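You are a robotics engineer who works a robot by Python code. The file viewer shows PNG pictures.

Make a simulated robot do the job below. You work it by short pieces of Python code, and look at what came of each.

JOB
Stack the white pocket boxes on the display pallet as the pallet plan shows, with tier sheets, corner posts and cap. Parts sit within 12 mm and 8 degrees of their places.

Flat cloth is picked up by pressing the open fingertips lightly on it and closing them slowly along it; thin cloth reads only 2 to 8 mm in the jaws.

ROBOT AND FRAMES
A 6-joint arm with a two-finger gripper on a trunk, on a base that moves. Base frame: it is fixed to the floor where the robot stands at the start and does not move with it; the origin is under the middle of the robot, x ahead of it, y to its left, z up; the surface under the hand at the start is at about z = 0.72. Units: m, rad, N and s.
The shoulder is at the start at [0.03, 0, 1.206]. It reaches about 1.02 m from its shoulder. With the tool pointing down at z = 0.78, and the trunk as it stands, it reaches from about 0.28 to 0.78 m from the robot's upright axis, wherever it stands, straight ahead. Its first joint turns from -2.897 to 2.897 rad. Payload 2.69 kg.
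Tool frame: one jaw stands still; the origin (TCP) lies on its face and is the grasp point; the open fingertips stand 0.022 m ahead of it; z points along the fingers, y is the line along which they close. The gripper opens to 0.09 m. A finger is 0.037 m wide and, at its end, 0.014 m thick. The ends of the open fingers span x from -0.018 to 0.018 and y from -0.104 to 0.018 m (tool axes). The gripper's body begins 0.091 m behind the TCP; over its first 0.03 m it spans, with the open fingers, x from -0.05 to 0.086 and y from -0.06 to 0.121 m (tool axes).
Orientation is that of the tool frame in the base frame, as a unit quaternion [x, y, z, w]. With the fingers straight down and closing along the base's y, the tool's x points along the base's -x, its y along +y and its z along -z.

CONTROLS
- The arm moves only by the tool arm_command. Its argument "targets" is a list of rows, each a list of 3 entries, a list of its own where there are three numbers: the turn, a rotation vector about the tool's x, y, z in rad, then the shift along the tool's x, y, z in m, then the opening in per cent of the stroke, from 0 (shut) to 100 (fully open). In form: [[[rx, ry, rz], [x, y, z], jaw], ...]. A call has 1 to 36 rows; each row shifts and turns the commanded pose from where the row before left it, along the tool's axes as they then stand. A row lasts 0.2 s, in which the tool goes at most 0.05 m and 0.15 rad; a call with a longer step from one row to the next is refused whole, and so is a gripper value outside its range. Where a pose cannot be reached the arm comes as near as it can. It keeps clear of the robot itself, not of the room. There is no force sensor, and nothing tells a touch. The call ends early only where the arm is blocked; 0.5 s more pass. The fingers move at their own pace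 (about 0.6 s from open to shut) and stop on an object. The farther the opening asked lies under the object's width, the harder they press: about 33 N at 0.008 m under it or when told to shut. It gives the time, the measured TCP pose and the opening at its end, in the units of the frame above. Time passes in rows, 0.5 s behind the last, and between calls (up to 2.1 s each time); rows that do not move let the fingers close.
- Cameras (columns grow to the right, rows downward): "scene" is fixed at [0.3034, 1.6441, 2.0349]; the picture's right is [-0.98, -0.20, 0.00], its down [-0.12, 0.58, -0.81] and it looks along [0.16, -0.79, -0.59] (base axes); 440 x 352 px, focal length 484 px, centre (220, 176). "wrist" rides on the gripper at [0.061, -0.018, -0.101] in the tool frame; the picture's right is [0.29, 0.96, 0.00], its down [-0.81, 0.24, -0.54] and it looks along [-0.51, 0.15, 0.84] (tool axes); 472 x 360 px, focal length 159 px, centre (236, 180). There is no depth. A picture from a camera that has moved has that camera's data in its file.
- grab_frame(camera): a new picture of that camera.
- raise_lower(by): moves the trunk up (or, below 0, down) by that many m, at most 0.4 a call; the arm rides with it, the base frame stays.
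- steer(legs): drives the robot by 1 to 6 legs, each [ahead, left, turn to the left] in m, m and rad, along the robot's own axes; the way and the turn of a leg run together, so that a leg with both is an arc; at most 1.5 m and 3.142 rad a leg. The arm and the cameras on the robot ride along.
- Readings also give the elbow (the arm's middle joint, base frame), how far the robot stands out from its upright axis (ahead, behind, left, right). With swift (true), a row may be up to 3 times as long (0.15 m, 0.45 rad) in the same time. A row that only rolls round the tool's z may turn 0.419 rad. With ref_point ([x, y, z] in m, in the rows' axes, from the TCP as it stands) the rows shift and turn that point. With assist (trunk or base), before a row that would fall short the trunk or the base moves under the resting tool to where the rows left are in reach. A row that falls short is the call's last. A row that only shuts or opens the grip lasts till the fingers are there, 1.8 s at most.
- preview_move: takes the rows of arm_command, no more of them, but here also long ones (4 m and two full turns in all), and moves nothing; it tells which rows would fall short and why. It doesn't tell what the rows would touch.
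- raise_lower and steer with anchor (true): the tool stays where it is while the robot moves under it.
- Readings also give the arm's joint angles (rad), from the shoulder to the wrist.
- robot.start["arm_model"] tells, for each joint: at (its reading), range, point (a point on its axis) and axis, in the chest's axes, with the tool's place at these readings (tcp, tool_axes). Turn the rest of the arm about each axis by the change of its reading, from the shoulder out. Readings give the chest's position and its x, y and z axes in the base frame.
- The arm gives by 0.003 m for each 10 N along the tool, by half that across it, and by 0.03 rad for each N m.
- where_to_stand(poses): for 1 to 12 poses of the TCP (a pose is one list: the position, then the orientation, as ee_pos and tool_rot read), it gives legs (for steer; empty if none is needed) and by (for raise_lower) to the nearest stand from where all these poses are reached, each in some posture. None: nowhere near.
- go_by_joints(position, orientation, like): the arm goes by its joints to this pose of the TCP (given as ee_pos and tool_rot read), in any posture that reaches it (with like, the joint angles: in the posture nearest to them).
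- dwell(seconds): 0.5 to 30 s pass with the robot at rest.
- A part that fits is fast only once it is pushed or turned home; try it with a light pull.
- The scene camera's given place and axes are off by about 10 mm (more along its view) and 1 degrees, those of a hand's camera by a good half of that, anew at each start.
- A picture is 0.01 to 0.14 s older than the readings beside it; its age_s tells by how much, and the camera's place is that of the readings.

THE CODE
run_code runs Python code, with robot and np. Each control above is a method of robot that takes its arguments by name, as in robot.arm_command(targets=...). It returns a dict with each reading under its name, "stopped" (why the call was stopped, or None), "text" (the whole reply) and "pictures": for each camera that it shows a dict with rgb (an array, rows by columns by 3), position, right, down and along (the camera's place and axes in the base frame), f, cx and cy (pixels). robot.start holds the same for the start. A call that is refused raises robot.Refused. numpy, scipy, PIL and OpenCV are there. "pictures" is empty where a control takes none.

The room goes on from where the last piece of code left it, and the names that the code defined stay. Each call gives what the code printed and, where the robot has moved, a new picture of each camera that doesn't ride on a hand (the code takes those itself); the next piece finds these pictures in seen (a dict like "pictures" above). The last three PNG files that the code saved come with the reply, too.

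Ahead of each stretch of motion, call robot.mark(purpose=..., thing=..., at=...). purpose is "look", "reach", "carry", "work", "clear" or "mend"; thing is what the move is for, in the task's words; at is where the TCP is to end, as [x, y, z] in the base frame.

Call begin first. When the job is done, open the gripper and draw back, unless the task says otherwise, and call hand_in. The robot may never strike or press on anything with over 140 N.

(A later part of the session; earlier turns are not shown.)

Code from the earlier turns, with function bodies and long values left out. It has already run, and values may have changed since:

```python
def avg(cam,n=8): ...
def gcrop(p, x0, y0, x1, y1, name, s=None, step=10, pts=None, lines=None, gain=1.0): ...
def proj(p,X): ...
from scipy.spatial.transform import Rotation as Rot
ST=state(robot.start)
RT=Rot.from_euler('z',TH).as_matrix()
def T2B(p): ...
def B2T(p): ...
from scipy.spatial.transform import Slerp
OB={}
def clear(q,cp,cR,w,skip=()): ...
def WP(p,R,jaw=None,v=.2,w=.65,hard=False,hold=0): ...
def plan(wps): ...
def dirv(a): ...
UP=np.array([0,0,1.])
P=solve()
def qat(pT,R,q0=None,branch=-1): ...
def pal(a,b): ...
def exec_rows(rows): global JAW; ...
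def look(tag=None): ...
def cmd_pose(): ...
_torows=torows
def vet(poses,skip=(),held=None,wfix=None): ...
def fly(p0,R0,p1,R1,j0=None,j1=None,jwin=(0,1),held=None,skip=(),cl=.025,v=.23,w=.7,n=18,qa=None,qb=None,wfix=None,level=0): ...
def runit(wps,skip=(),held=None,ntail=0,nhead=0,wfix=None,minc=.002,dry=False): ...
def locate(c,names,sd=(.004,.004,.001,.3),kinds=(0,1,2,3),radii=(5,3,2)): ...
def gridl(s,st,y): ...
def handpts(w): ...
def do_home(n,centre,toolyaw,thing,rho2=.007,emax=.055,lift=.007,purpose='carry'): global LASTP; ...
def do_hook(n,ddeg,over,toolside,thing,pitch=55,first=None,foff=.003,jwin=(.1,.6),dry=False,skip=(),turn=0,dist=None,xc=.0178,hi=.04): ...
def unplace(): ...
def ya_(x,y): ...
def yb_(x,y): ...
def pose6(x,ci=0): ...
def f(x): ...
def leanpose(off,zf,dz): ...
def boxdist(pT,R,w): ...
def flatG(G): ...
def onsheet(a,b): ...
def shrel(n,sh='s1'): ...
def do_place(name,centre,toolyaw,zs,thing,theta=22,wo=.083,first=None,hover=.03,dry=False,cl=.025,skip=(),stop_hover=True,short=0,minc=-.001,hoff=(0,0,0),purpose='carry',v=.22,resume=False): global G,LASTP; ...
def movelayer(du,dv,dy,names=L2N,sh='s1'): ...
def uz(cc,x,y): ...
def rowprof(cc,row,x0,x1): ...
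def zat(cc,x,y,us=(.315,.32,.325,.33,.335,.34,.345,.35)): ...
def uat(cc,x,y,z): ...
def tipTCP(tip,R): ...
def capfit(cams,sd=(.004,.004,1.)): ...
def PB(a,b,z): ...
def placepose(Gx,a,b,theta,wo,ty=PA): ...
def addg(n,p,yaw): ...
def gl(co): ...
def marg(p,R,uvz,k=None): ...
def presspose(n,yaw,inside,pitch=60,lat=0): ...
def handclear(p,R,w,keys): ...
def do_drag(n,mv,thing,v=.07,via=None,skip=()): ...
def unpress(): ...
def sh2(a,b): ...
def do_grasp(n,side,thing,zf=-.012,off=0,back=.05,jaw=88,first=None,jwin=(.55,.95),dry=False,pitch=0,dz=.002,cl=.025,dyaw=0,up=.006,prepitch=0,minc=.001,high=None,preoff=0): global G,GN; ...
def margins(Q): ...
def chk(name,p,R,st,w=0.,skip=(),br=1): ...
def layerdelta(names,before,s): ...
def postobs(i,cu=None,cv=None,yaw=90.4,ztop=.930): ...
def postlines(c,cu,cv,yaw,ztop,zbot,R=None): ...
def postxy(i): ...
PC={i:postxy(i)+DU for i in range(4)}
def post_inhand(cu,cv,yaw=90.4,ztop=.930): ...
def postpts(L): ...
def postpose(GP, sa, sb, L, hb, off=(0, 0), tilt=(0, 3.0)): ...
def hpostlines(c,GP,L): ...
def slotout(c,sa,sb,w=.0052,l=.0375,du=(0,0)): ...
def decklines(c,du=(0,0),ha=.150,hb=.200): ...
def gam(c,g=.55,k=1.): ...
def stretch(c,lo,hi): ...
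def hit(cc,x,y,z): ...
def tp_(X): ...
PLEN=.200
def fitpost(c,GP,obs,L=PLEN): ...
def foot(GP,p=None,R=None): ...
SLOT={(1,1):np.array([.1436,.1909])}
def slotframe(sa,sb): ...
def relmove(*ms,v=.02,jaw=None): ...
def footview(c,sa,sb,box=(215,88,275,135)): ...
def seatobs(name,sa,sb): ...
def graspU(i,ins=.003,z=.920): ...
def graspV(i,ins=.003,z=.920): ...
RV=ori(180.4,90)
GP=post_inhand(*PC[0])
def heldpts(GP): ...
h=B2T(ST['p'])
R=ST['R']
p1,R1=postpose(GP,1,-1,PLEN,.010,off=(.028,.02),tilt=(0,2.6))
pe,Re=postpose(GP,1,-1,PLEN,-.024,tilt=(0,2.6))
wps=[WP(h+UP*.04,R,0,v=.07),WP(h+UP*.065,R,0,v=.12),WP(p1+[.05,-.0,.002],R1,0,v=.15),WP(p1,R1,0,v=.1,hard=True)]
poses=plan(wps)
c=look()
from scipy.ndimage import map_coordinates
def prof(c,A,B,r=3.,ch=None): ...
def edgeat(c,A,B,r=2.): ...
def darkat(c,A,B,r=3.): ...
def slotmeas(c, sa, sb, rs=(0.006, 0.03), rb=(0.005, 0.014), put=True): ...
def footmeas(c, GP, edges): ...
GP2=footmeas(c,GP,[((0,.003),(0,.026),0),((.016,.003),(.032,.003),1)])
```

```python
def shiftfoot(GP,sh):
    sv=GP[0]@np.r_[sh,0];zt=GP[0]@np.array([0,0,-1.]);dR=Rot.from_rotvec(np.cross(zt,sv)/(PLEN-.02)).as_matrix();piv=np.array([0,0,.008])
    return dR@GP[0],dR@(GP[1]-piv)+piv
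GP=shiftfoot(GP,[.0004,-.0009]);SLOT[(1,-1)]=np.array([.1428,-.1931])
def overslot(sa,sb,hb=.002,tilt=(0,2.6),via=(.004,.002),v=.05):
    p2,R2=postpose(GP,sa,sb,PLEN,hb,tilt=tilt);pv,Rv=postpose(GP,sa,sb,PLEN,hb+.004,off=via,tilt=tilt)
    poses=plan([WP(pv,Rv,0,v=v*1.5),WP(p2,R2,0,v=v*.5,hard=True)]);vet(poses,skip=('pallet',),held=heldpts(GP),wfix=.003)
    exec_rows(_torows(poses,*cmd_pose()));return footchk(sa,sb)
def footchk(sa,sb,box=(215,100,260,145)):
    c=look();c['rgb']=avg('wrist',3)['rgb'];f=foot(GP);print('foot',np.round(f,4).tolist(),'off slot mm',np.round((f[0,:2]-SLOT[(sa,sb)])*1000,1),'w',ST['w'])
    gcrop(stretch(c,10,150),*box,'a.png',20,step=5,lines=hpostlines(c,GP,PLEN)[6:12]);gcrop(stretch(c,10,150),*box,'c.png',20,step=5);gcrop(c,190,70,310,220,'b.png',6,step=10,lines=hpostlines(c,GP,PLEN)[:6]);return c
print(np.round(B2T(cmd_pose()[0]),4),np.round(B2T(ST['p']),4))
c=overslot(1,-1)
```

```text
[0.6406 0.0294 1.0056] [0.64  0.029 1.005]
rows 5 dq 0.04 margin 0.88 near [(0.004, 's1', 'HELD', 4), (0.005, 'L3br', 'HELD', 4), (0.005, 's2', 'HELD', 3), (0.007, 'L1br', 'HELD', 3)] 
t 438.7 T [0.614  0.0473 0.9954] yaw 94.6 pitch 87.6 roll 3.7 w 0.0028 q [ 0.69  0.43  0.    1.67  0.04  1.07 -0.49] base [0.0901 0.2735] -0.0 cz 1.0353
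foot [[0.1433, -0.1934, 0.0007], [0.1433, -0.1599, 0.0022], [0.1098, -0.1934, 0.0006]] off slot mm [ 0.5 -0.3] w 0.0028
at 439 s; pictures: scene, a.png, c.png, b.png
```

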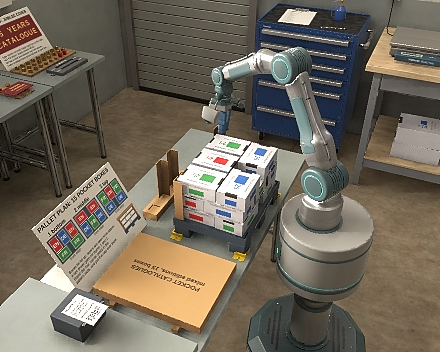

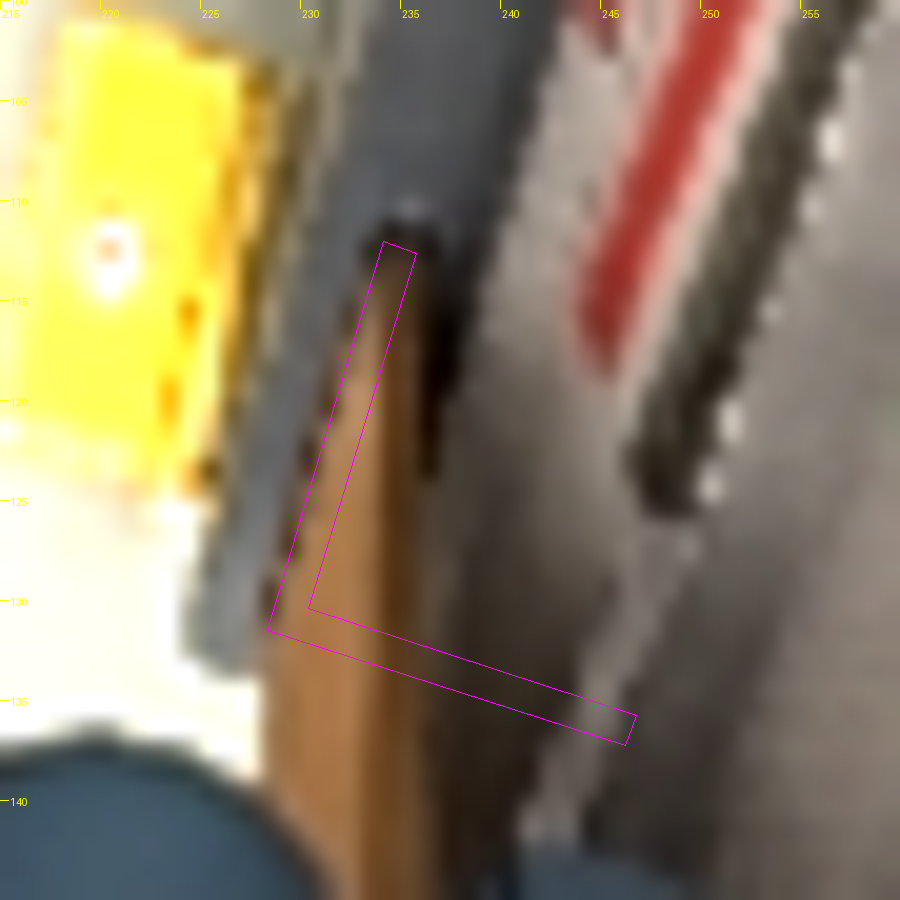

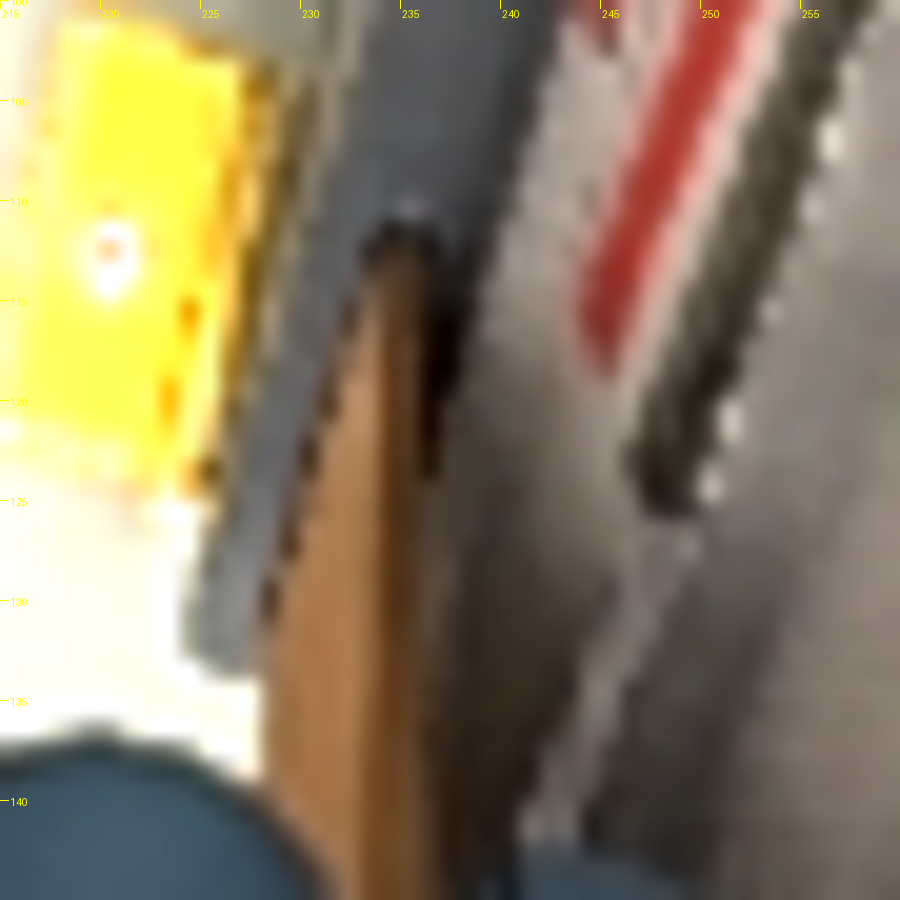

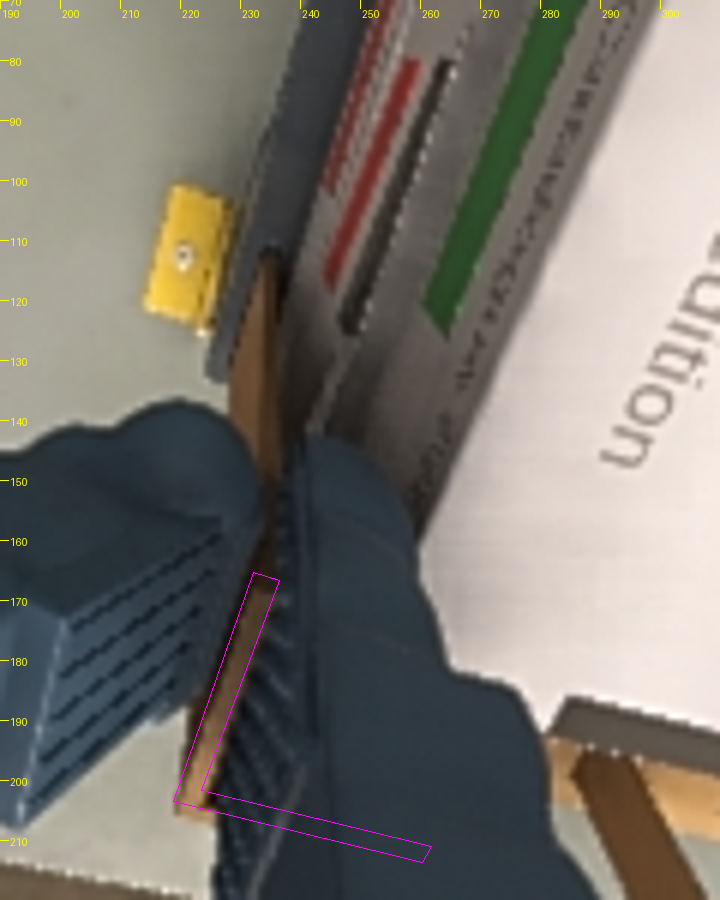

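```python
ax=B2T(ST['R']@GP[0][:,2]);print(ax)
relmove([-.0004,0,0]-ax*.002,-ax*.005,v=.015);c=footchk(1,-1)
```

```text
[-0.0021 -0.044   0.999 ]
t 439.7 T [0.6141 0.0472 0.9885] yaw 97.3 pitch 87.4 roll 6.4 w 0.0028 q [ 0.69  0.44  0.    1.68  0.04  1.05 -0.49] base [0.0901 0.2735] -0.0 cz 1.0353
moved mm [-0.1  0.1 -6.9] asked [-0.4  0.3 -7. ]
foot [[0.1428, -0.193, -0.0062], [0.1428, -0.1595, -0.0047], [0.1093, -0.193, -0.0062]] off slot mm [0.  0.1] w 0.0028
at 440 s; pictures: scene, a.png, c.png, b.png
```

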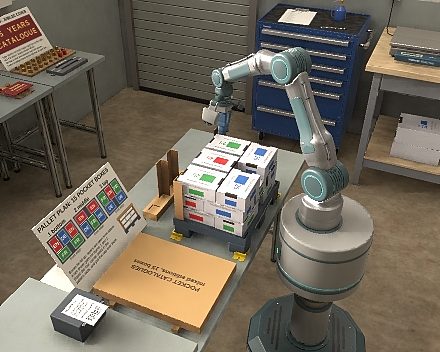

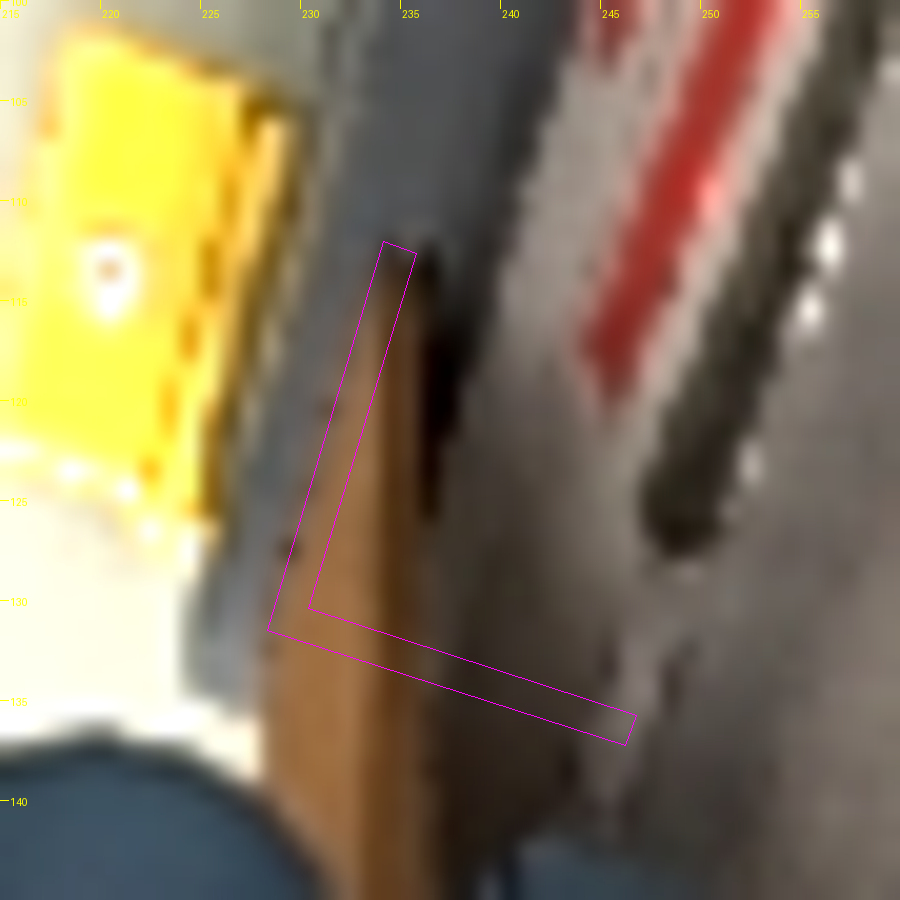

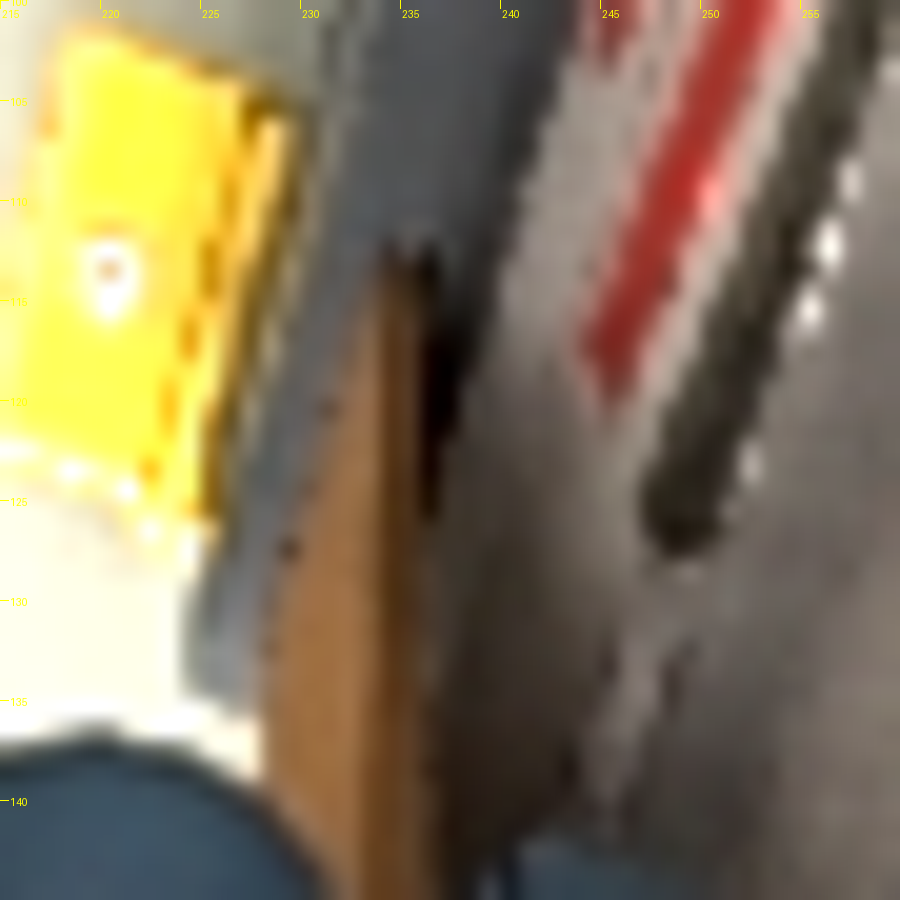

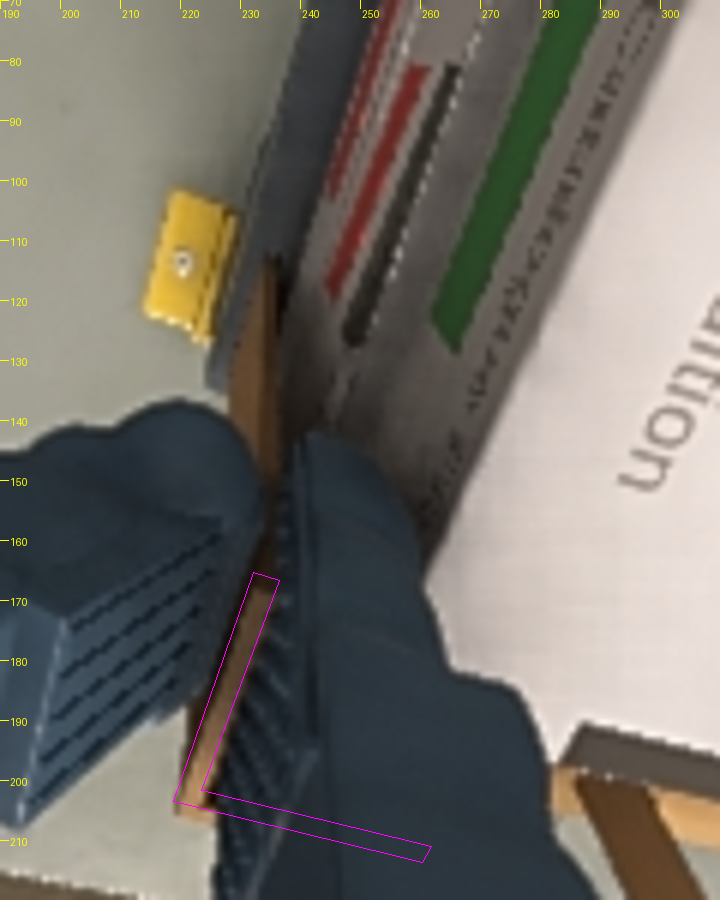

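```python
def seat(sa,sb,name,box=(170,80,310,220)):
    ax=B2T(ST['R']@GP[0][:,2]);d=foot(GP)[0,2]+.024
    c=relmove(-ax*d,v=.03);f=foot(GP);print(np.round(f,4).tolist());gcrop(c,190,70,310,220,'b.png',6,step=10,lines=hpostlines(c,GP,PLEN)[:6])
    if f[0,2]>-.021: print('NOT HOME');return
    h=B2T(ST['p']);R=ST['R'];e=h+[0,sb*.003,.06]
    robot.mark(purpose='clear',thing='corner post',at=T2B(e).tolist())
    rows=[[[0,0,0],[0,0,0],17.]]+_torows(plan([WP(h+ax*.036,R,17,v=.08),WP(e,R,17,v=.12,hard=True)]),ST['p'],ST['R'])
    for r in rows: r[2]=17.
    exec_rows(rows);c=look();o,yaw=slotframe(sa,sb);seatobs(name,sa,sb)
    gcrop(c,*box,'a.png',8,step=10,lines=postlines(c,o[0],o[1],yaw,.9806,.8056));return c
c=seat(1,-1,'Pbr')
```

```text
t 440.8 T [0.613  0.0479 0.9726] yaw 97.3 pitch 87.4 roll 6.4 w 0.0028 q [ 0.69  0.45  0.    1.7   0.04  1.01 -0.49] base [0.0901 0.2735] -0.0 cz 1.0353
moved mm [ -0.4   1.1 -16.5] asked [ -0.    0.8 -17.7]
[[0.1425, -0.1919, -0.0227], [0.1425, -0.1585, -0.0212], [0.109, -0.192, -0.0228]]
t 442.8 T [0.6133 0.0443 1.0313] yaw 97.3 pitch 87.4 roll 6.4 w 0.0149 q [ 0.7   0.4   0.    1.61  0.04  1.15 -0.49] base [0.0901 0.2735] -0.0 cz 1.0353
at 443 s; pictures: scene, b.png, a.png
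```

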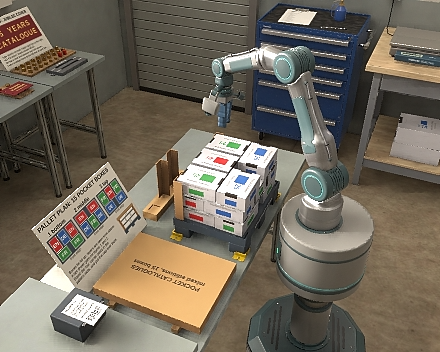

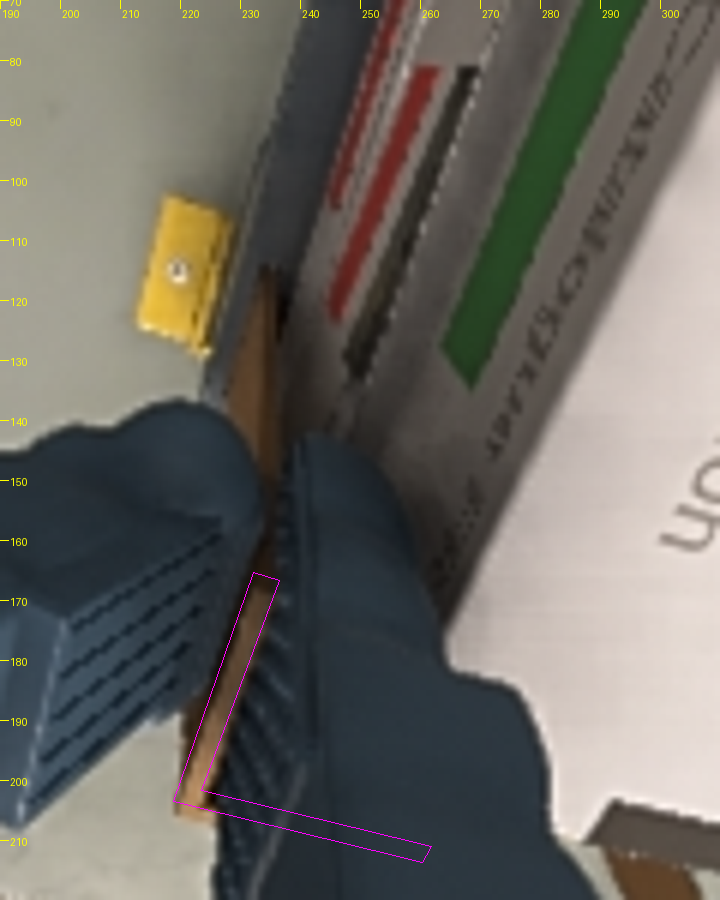

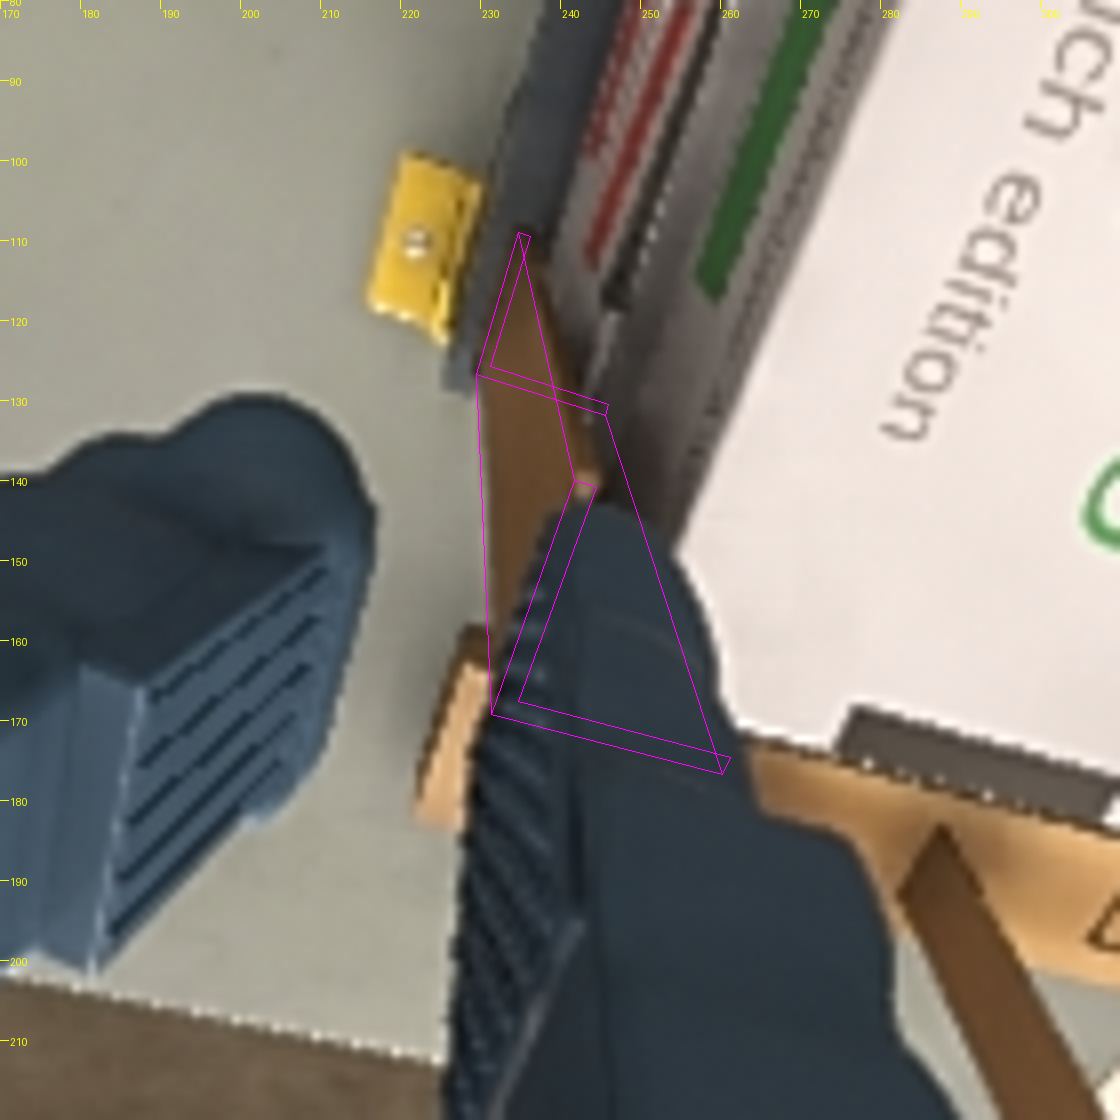

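```python
robot.mark(purpose='reach',thing='corner post',at=T2B(graspV(1,.0065)).tolist())
wps=fly(B2T(ST['p']),ST['R'],graspV(1,.008,.985),RV,17,17,cl=.03)+[WP(graspV(1,.008,.965),RV,17,v=.1,hard=True)]
runit(wps)
c=look();gcrop(c,180,70,320,220,'a.png',7,step=10,lines=postlines(c,*PC[1],90.4,.930,.755))
```

```text
fly viol 0.000; rows 14 dq 0.10 margin 0.58 near [(0.014, 'p1U', 'fix', 13), (0.014, 'p1V', 'fix', 13), (0.029, 'PbrU', 'fix', 0), (0.029, 'PbrV', 'fix', 0)] 
t 445.9 T [0.7813 0.2115 0.9645] yaw 115.6 pitch 89.7 roll -64.9 w 0.0149 q [ 0.34  0.74  0.    1.22  0.    1.18 -1.68] base [0.0901 0.2735] -0.0 cz 1.0352
err mm [-2.   0.5 -0.5]
at 446 s; pictures: scene, a.png
```

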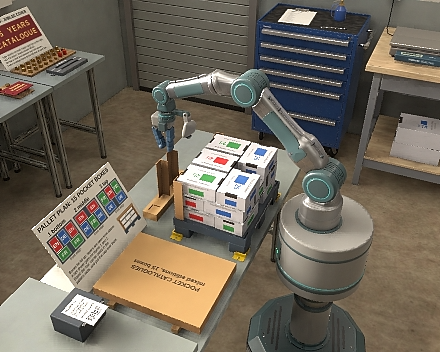

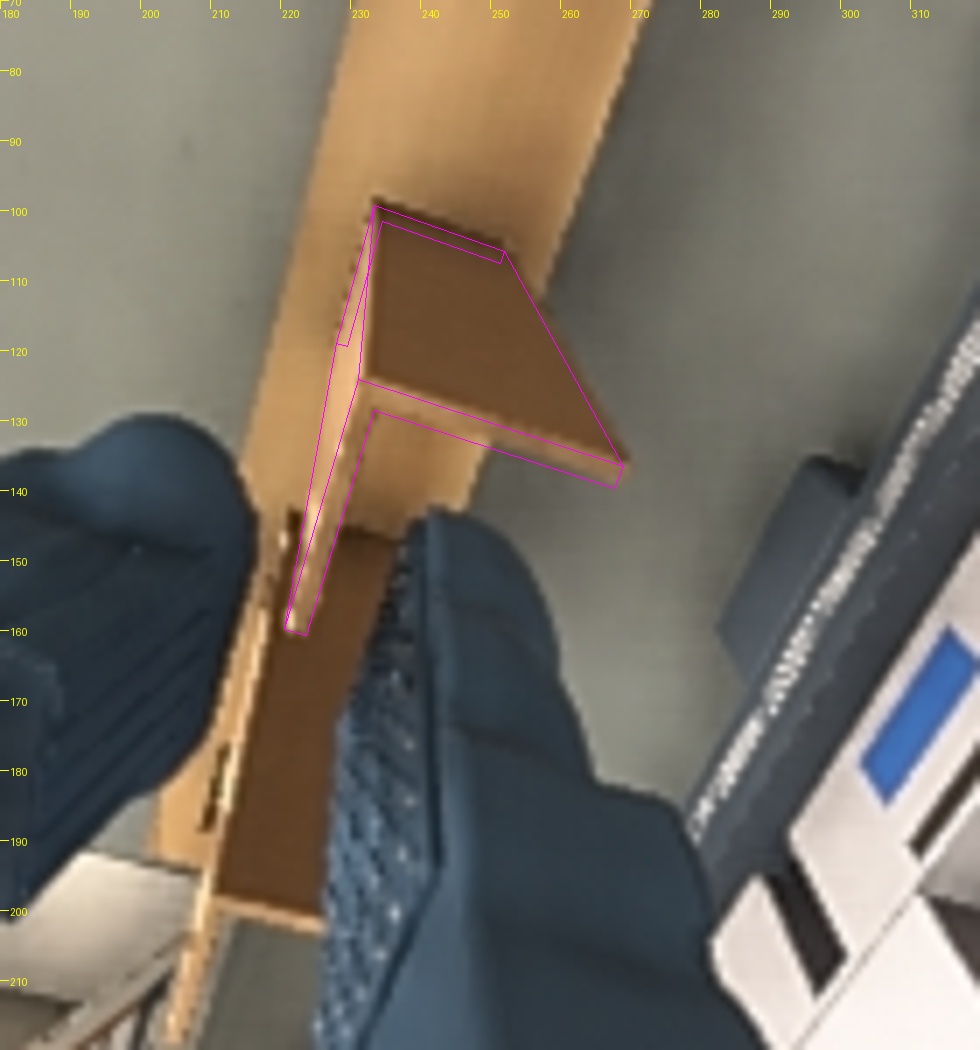

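```python
def takepost(i,gf,R,inw):
    global GP
    exec_rows(_torows(plan([WP(gf(i,.0065),R,14,v=.07,hard=True)]),ST['p'],ST['R']))
    e=gf(i)-B2T(ST['p']);print('to go',np.round(e,4))
    if np.abs(e).max()>.007: c=look();gcrop(c,190,80,310,220,'a.png',7,step=10,lines=postlines(c,*PC[i],90.4,.930,.755));return
    e[2]=0;d=ST['R'].T@(RT@(e*[.9,1,1]-inw*.0002))
    exec_rows([[[0,0,0],d.tolist(),10.],[[0,0,0],[0,0,0],0.]])
    print(np.round(B2T(ST['p'])-gf(i),4));c=look();GP=post_inhand(*PC[i]);print(GP)
    gcrop(c,190,80,310,220,'a.png',7,step=10,lines=postlines(c,*PC[i],90.4,.930,.755));return c
PC[1]=np.array([.7913,.1863])
c=takepost(1,graspV,RV,dirv(180.4))
```

```text
t 447.4 T [0.7858 0.2117 0.9209] yaw -127.9 pitch 89.8 roll 51.7 w 0.0132 q [ 0.34  0.78  0.    1.26 -0.    1.1  -1.68] base [0.0901 0.2735] -0.0 cz 1.0353
to go [ 0.0023 -0.0009 -0.0009]
t 448.0 T [0.788  0.2111 0.9211] yaw -154.5 pitch 89.7 roll 25.1 w 0.0033 q [ 0.34  0.79  0.    1.24 -0.    1.11 -1.68] base [0.0901 0.2735] -0.0 cz 1.0352
[-0.0001  0.0003  0.0011]
(array([[-1.    ,  0.    ,  0.0017],
       [ 0.    ,  1.    ,  0.0035],
       [-0.0017,  0.0035, -1.    ]]), array([ 0.0245, -0.0037, -0.0095]))
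at 448 s; pictures: scene, a.png
```

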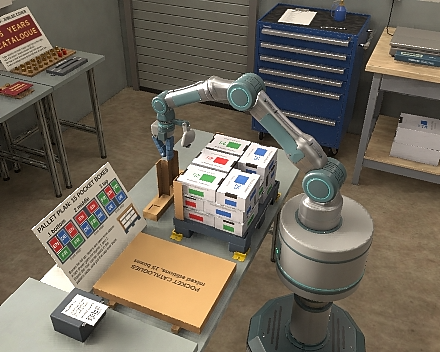

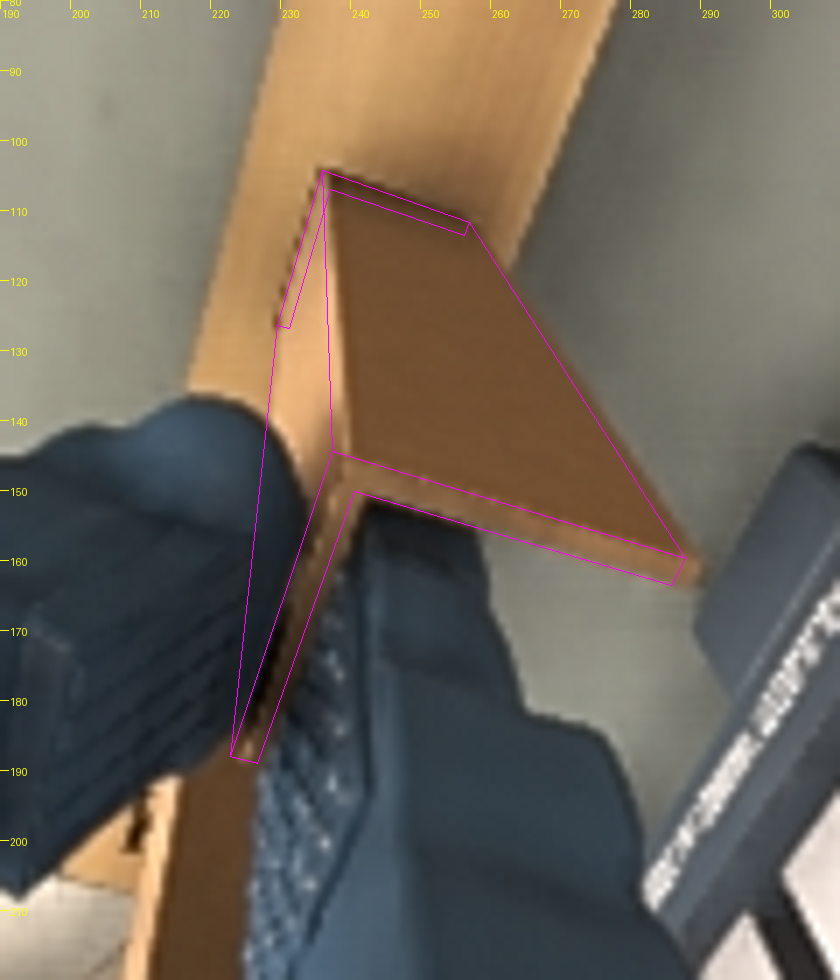

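```python
GP=(np.array([[-1.,0,0],[0,1,0],[0,0,-1]]),np.array([.0245,-.0024,-.0095]));GP=shiftfoot(GP,[0,-.001])
for k in('p1U','p1V'): OB.pop(k)
h=B2T(ST['p']);R=ST['R']
SLOT[(-1,-1)]=np.array([-.1415,-.1925])
p1,R1=postpose(GP,-1,-1,PLEN,.010,off=(-.035,.047),tilt=(0,2.6));pe,Re=postpose(GP,-1,-1,PLEN,-.024,tilt=(0,2.6));print(p1,pe)
print(np.round(qat(pe,Re),2),clear(qat(pe,Re),ST['cp'],ST['cR'],.003,())[:3])
def mixR(Ra,Rb,s): return Slerp([0,1],Rot.from_matrix([Ra,Rb]))(s).as_matrix()
wps=[WP(h+UP*.04,R,0,v=.07),WP(h+UP*.06,R,0,v=.12),WP([.765,.11,1.005],mixR(R,R1,.3),0,v=.2),WP([.72,.025,1.008],mixR(R,R1,.6),0,v=.22),WP([.65,-.012,1.008],mixR(R,R1,.85),0,v=.22),WP([.55,-.012,1.008],R1,0,v=.22),WP(p1+[.03,-.002,0],R1,0,v=.2),WP(p1,R1,0,v=.1,hard=True)]
poses=plan(wps);vet(poses[4:],held=heldpts(GP),wfix=.003);print(robot.preview_move(targets=_torows(poses,ST['p'],ST['R']))['text'])
for p_,R_,j in poses[:8]: print(np.round(B2T(p_),4))
```

```text
[ 0.4113 -0.0014  1.006 ] [0.3759 0.0453 0.972 ]
[ 1.    0.04  0.    2.29  0.05  0.85 -0.8 ] [(0.007, 'L3fr', 'fix'), (0.028, 's2', 'fix'), (0.034, 'L2fr', 'fix')]
rows 18 dq 0.13 margin 0.48 near [(0.013, 'pallet', 'HELD', 16), (0.024, 'PbrU', 'HELD', 8), (0.024, 'PbrV', 'HELD', 8), (0.025, 's2', 'HELD', 17)] 
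every row is in reach
[0.7874 0.2108 0.9273]
[0.7874 0.2108 0.941 ]
[0.7874 0.2108 0.9549]
[0.7868 0.2079 0.972 ]
[0.7831 0.1915 0.9852]
[0.7771 0.1644 0.9918]
[0.7711 0.1373 0.9984]
[0.7635 0.1112 1.0035]
at 448 s; pictures: scene
```

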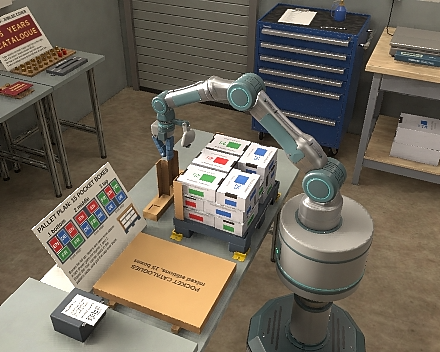

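```python
robot.mark(purpose='carry',thing='corner post',at=T2B(pe).tolist())
wps=[WP(h+UP*.04,R,0,v=.07),WP(h+UP*.06,R,0,v=.12),WP([.77,.11,1.005],mixR(R,R1,.3),0,v=.2),WP([.73,.018,1.008],mixR(R,R1,.6),0,v=.22),WP([.655,-.022,1.008],mixR(R,R1,.85),0,v=.22),WP([.55,-.018,1.008],R1,0,v=.22),WP(p1+[.03,-.002,0],R1,0,v=.2),WP(p1,R1,0,v=.1,hard=True)]
poses=plan(wps);vet(poses[4:],held=heldpts(GP),wfix=.003)
exec_rows(_torows(poses,ST['p'],ST['R']))
c=look();c['rgb']=avg('wrist',4)['rgb'];print(np.round(foot(GP),4))
gcrop(stretch(c,10,180),220,75,295,135,'a.png',15,step=5,lines=hpostlines(c,GP,PLEN)[6:12]+slotout(c,-1,-1,w=.0045,l=.0365))
gcrop(c,190,60,320,220,'b.png',7,step=10,lines=hpostlines(c,GP,PLEN)[:6])
```

```text
rows 18 dq 0.14 margin 0.48 near [(0.013, 'pallet', 'HELD', 16), (0.025, 's2', 'HELD', 17), (0.026, 's1', 'HELD', 17), (0.027, 'L1fr', 'HELD', 17)] 
t 452.8 T [ 0.4114 -0.0005  1.0043] yaw 83.1 pitch 87.2 roll -7.4 w 0.0033 q [ 1.02  0.11  0.    2.1   0.05  0.96 -0.82] base [0.0901 0.2735] -0.0 cz 1.0355
[[-0.1052 -0.2392  0.008 ]
 [-0.0717 -0.2392  0.0083]
 [-0.1053 -0.2058  0.0095]]
at 453 s; pictures: scene, a.png, b.png
```

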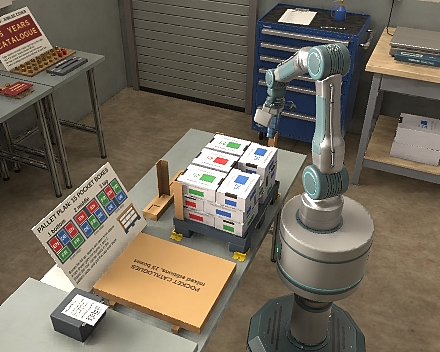

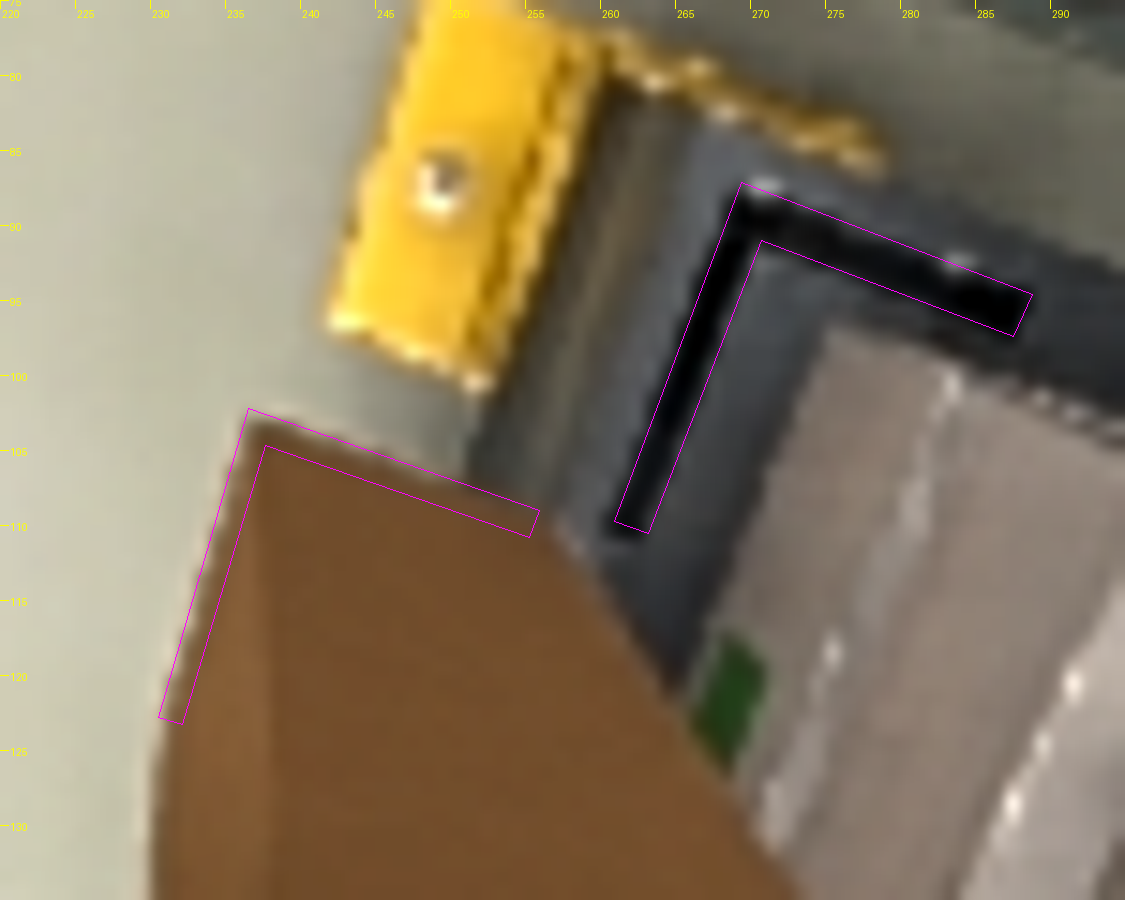

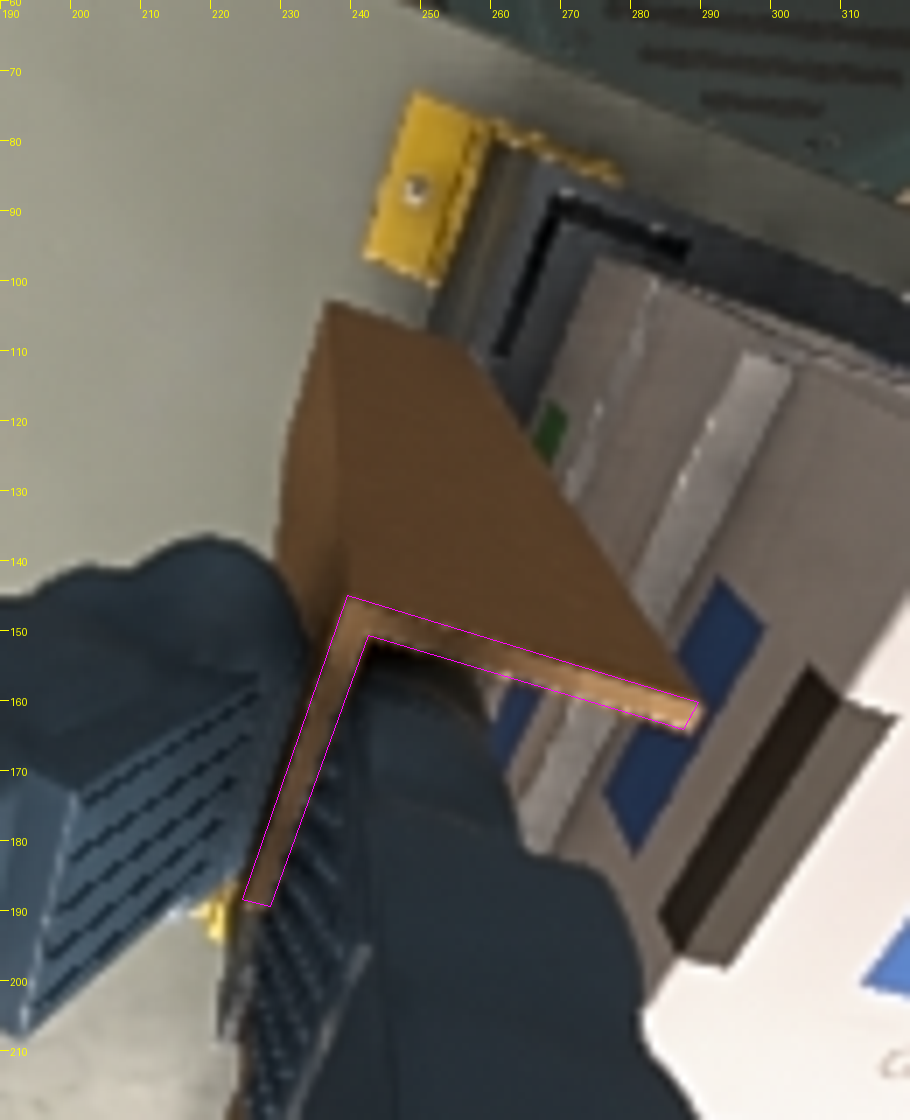

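```python
slotmeas(c,-1,-1,rb=(.006,.03))
GP2=footmeas(c,GP,[((.003,0),(.03,0),1),((0,.003),(0,.022),0)])
```

```text
side leg: db -0.60 mm width 4.3
cross leg: da 0.29 mm width 4.3
[-0.1412 -0.1931]
foot edge 1 px 0.25 mm 0.42
foot edge 0 px -0.19 mm 0.29
at 453 s; pictures: none, as the robot has not moved
```

```python
GP=shiftfoot(GP,[.0002,.0002])
def overslot(sa,sb,vias,hb=.0025,tilt=(0,2.6),box=(215,100,260,145)):
    p2,R2=postpose(GP,sa,sb,PLEN,hb,tilt=tilt)
    wps=[WP(*postpose(GP,sa,sb,PLEN,hb+dz,off=o,tilt=tilt),0,v=v) for o,dz,v in vias]+[WP(p2,R2,0,v=.025,hard=True)]
    poses=plan(wps);ok,cc=vet(poses,skip=('pallet',),held=heldpts(GP),wfix=.003);assert ok and cc>.002
    exec_rows(_torows(poses,*cmd_pose()));return footchk(sa,sb,box)
c=overslot(-1,-1,[((.006,.040),.007,.1),((.004,.004),.004,.08)],box=(222,90,267,135))
```

```text
rows 7 dq 0.04 margin 0.31 near [(0.004, 'L2fr', 'HELD', 6), (0.005, 'L3fr', 'HELD', 6), (0.005, 's1', 'HELD', 6), (0.006, 'L1fr', 'HELD', 6)] 
t 454.5 T [0.3771 0.0469 0.9988] yaw 94.8 pitch 87.1 roll 4.4 w 0.0033 q [ 1.   -0.    0.    2.25  0.04  0.93 -0.8 ] base [0.0901 0.2735] -0.0 cz 1.0355
foot [[-0.1414, -0.1912, 0.0025], [-0.1079, -0.1912, 0.0024], [-0.1415, -0.1578, 0.0041]] off slot mm [-0.2  1.9] w 0.0033
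at 455 s; pictures: scene, a.png, c.png, b.png
```

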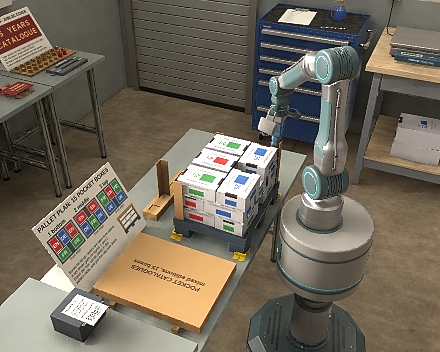

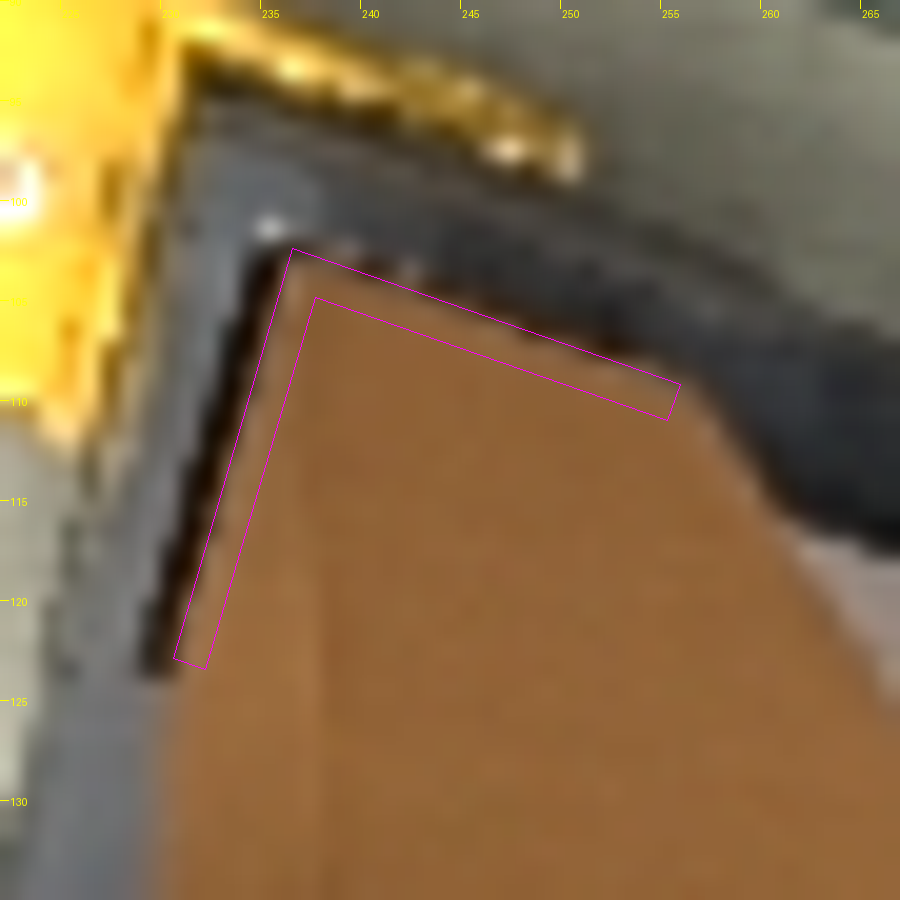

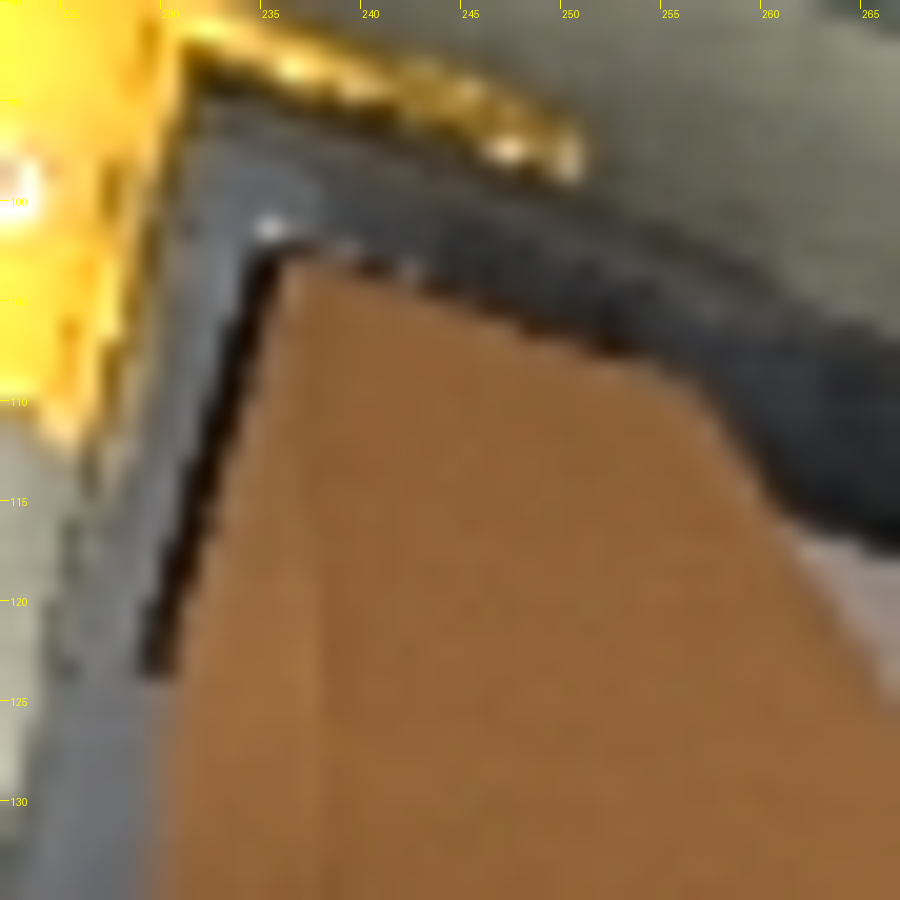

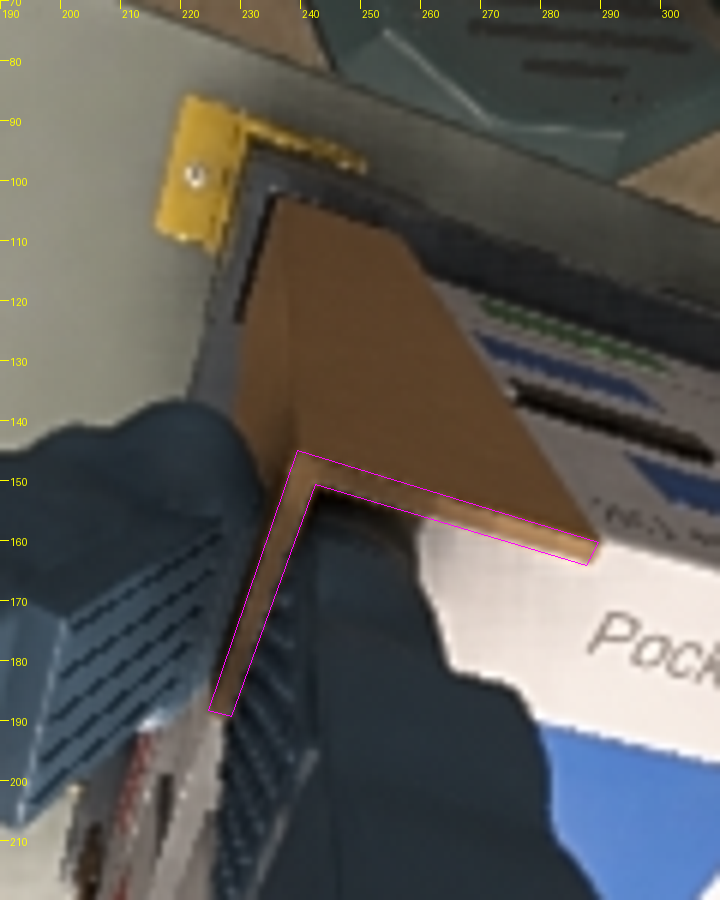

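```python
relmove([.0002,-.0018,-.001],v=.012);c=footchk(-1,-1,(222,90,267,135))
```

```text
t 455.2 T [0.3759 0.0434 0.9974] yaw 94.8 pitch 87.1 roll 4.4 w 0.003 q [ 1.    0.    0.    2.25  0.04  0.93 -0.8 ] base [0.0901 0.2735] -0.0 cz 1.0355
moved mm [-0.7 -2.6 -1.5] asked [ 0.2 -1.8 -1. ]
foot [[-0.1421, -0.1937, 0.001], [-0.1086, -0.1937, 0.0009], [-0.1421, -0.1603, 0.0026]] off slot mm [-0.9 -0.6] w 0.003
at 455 s; pictures: scene, a.png, c.png, b.png
```

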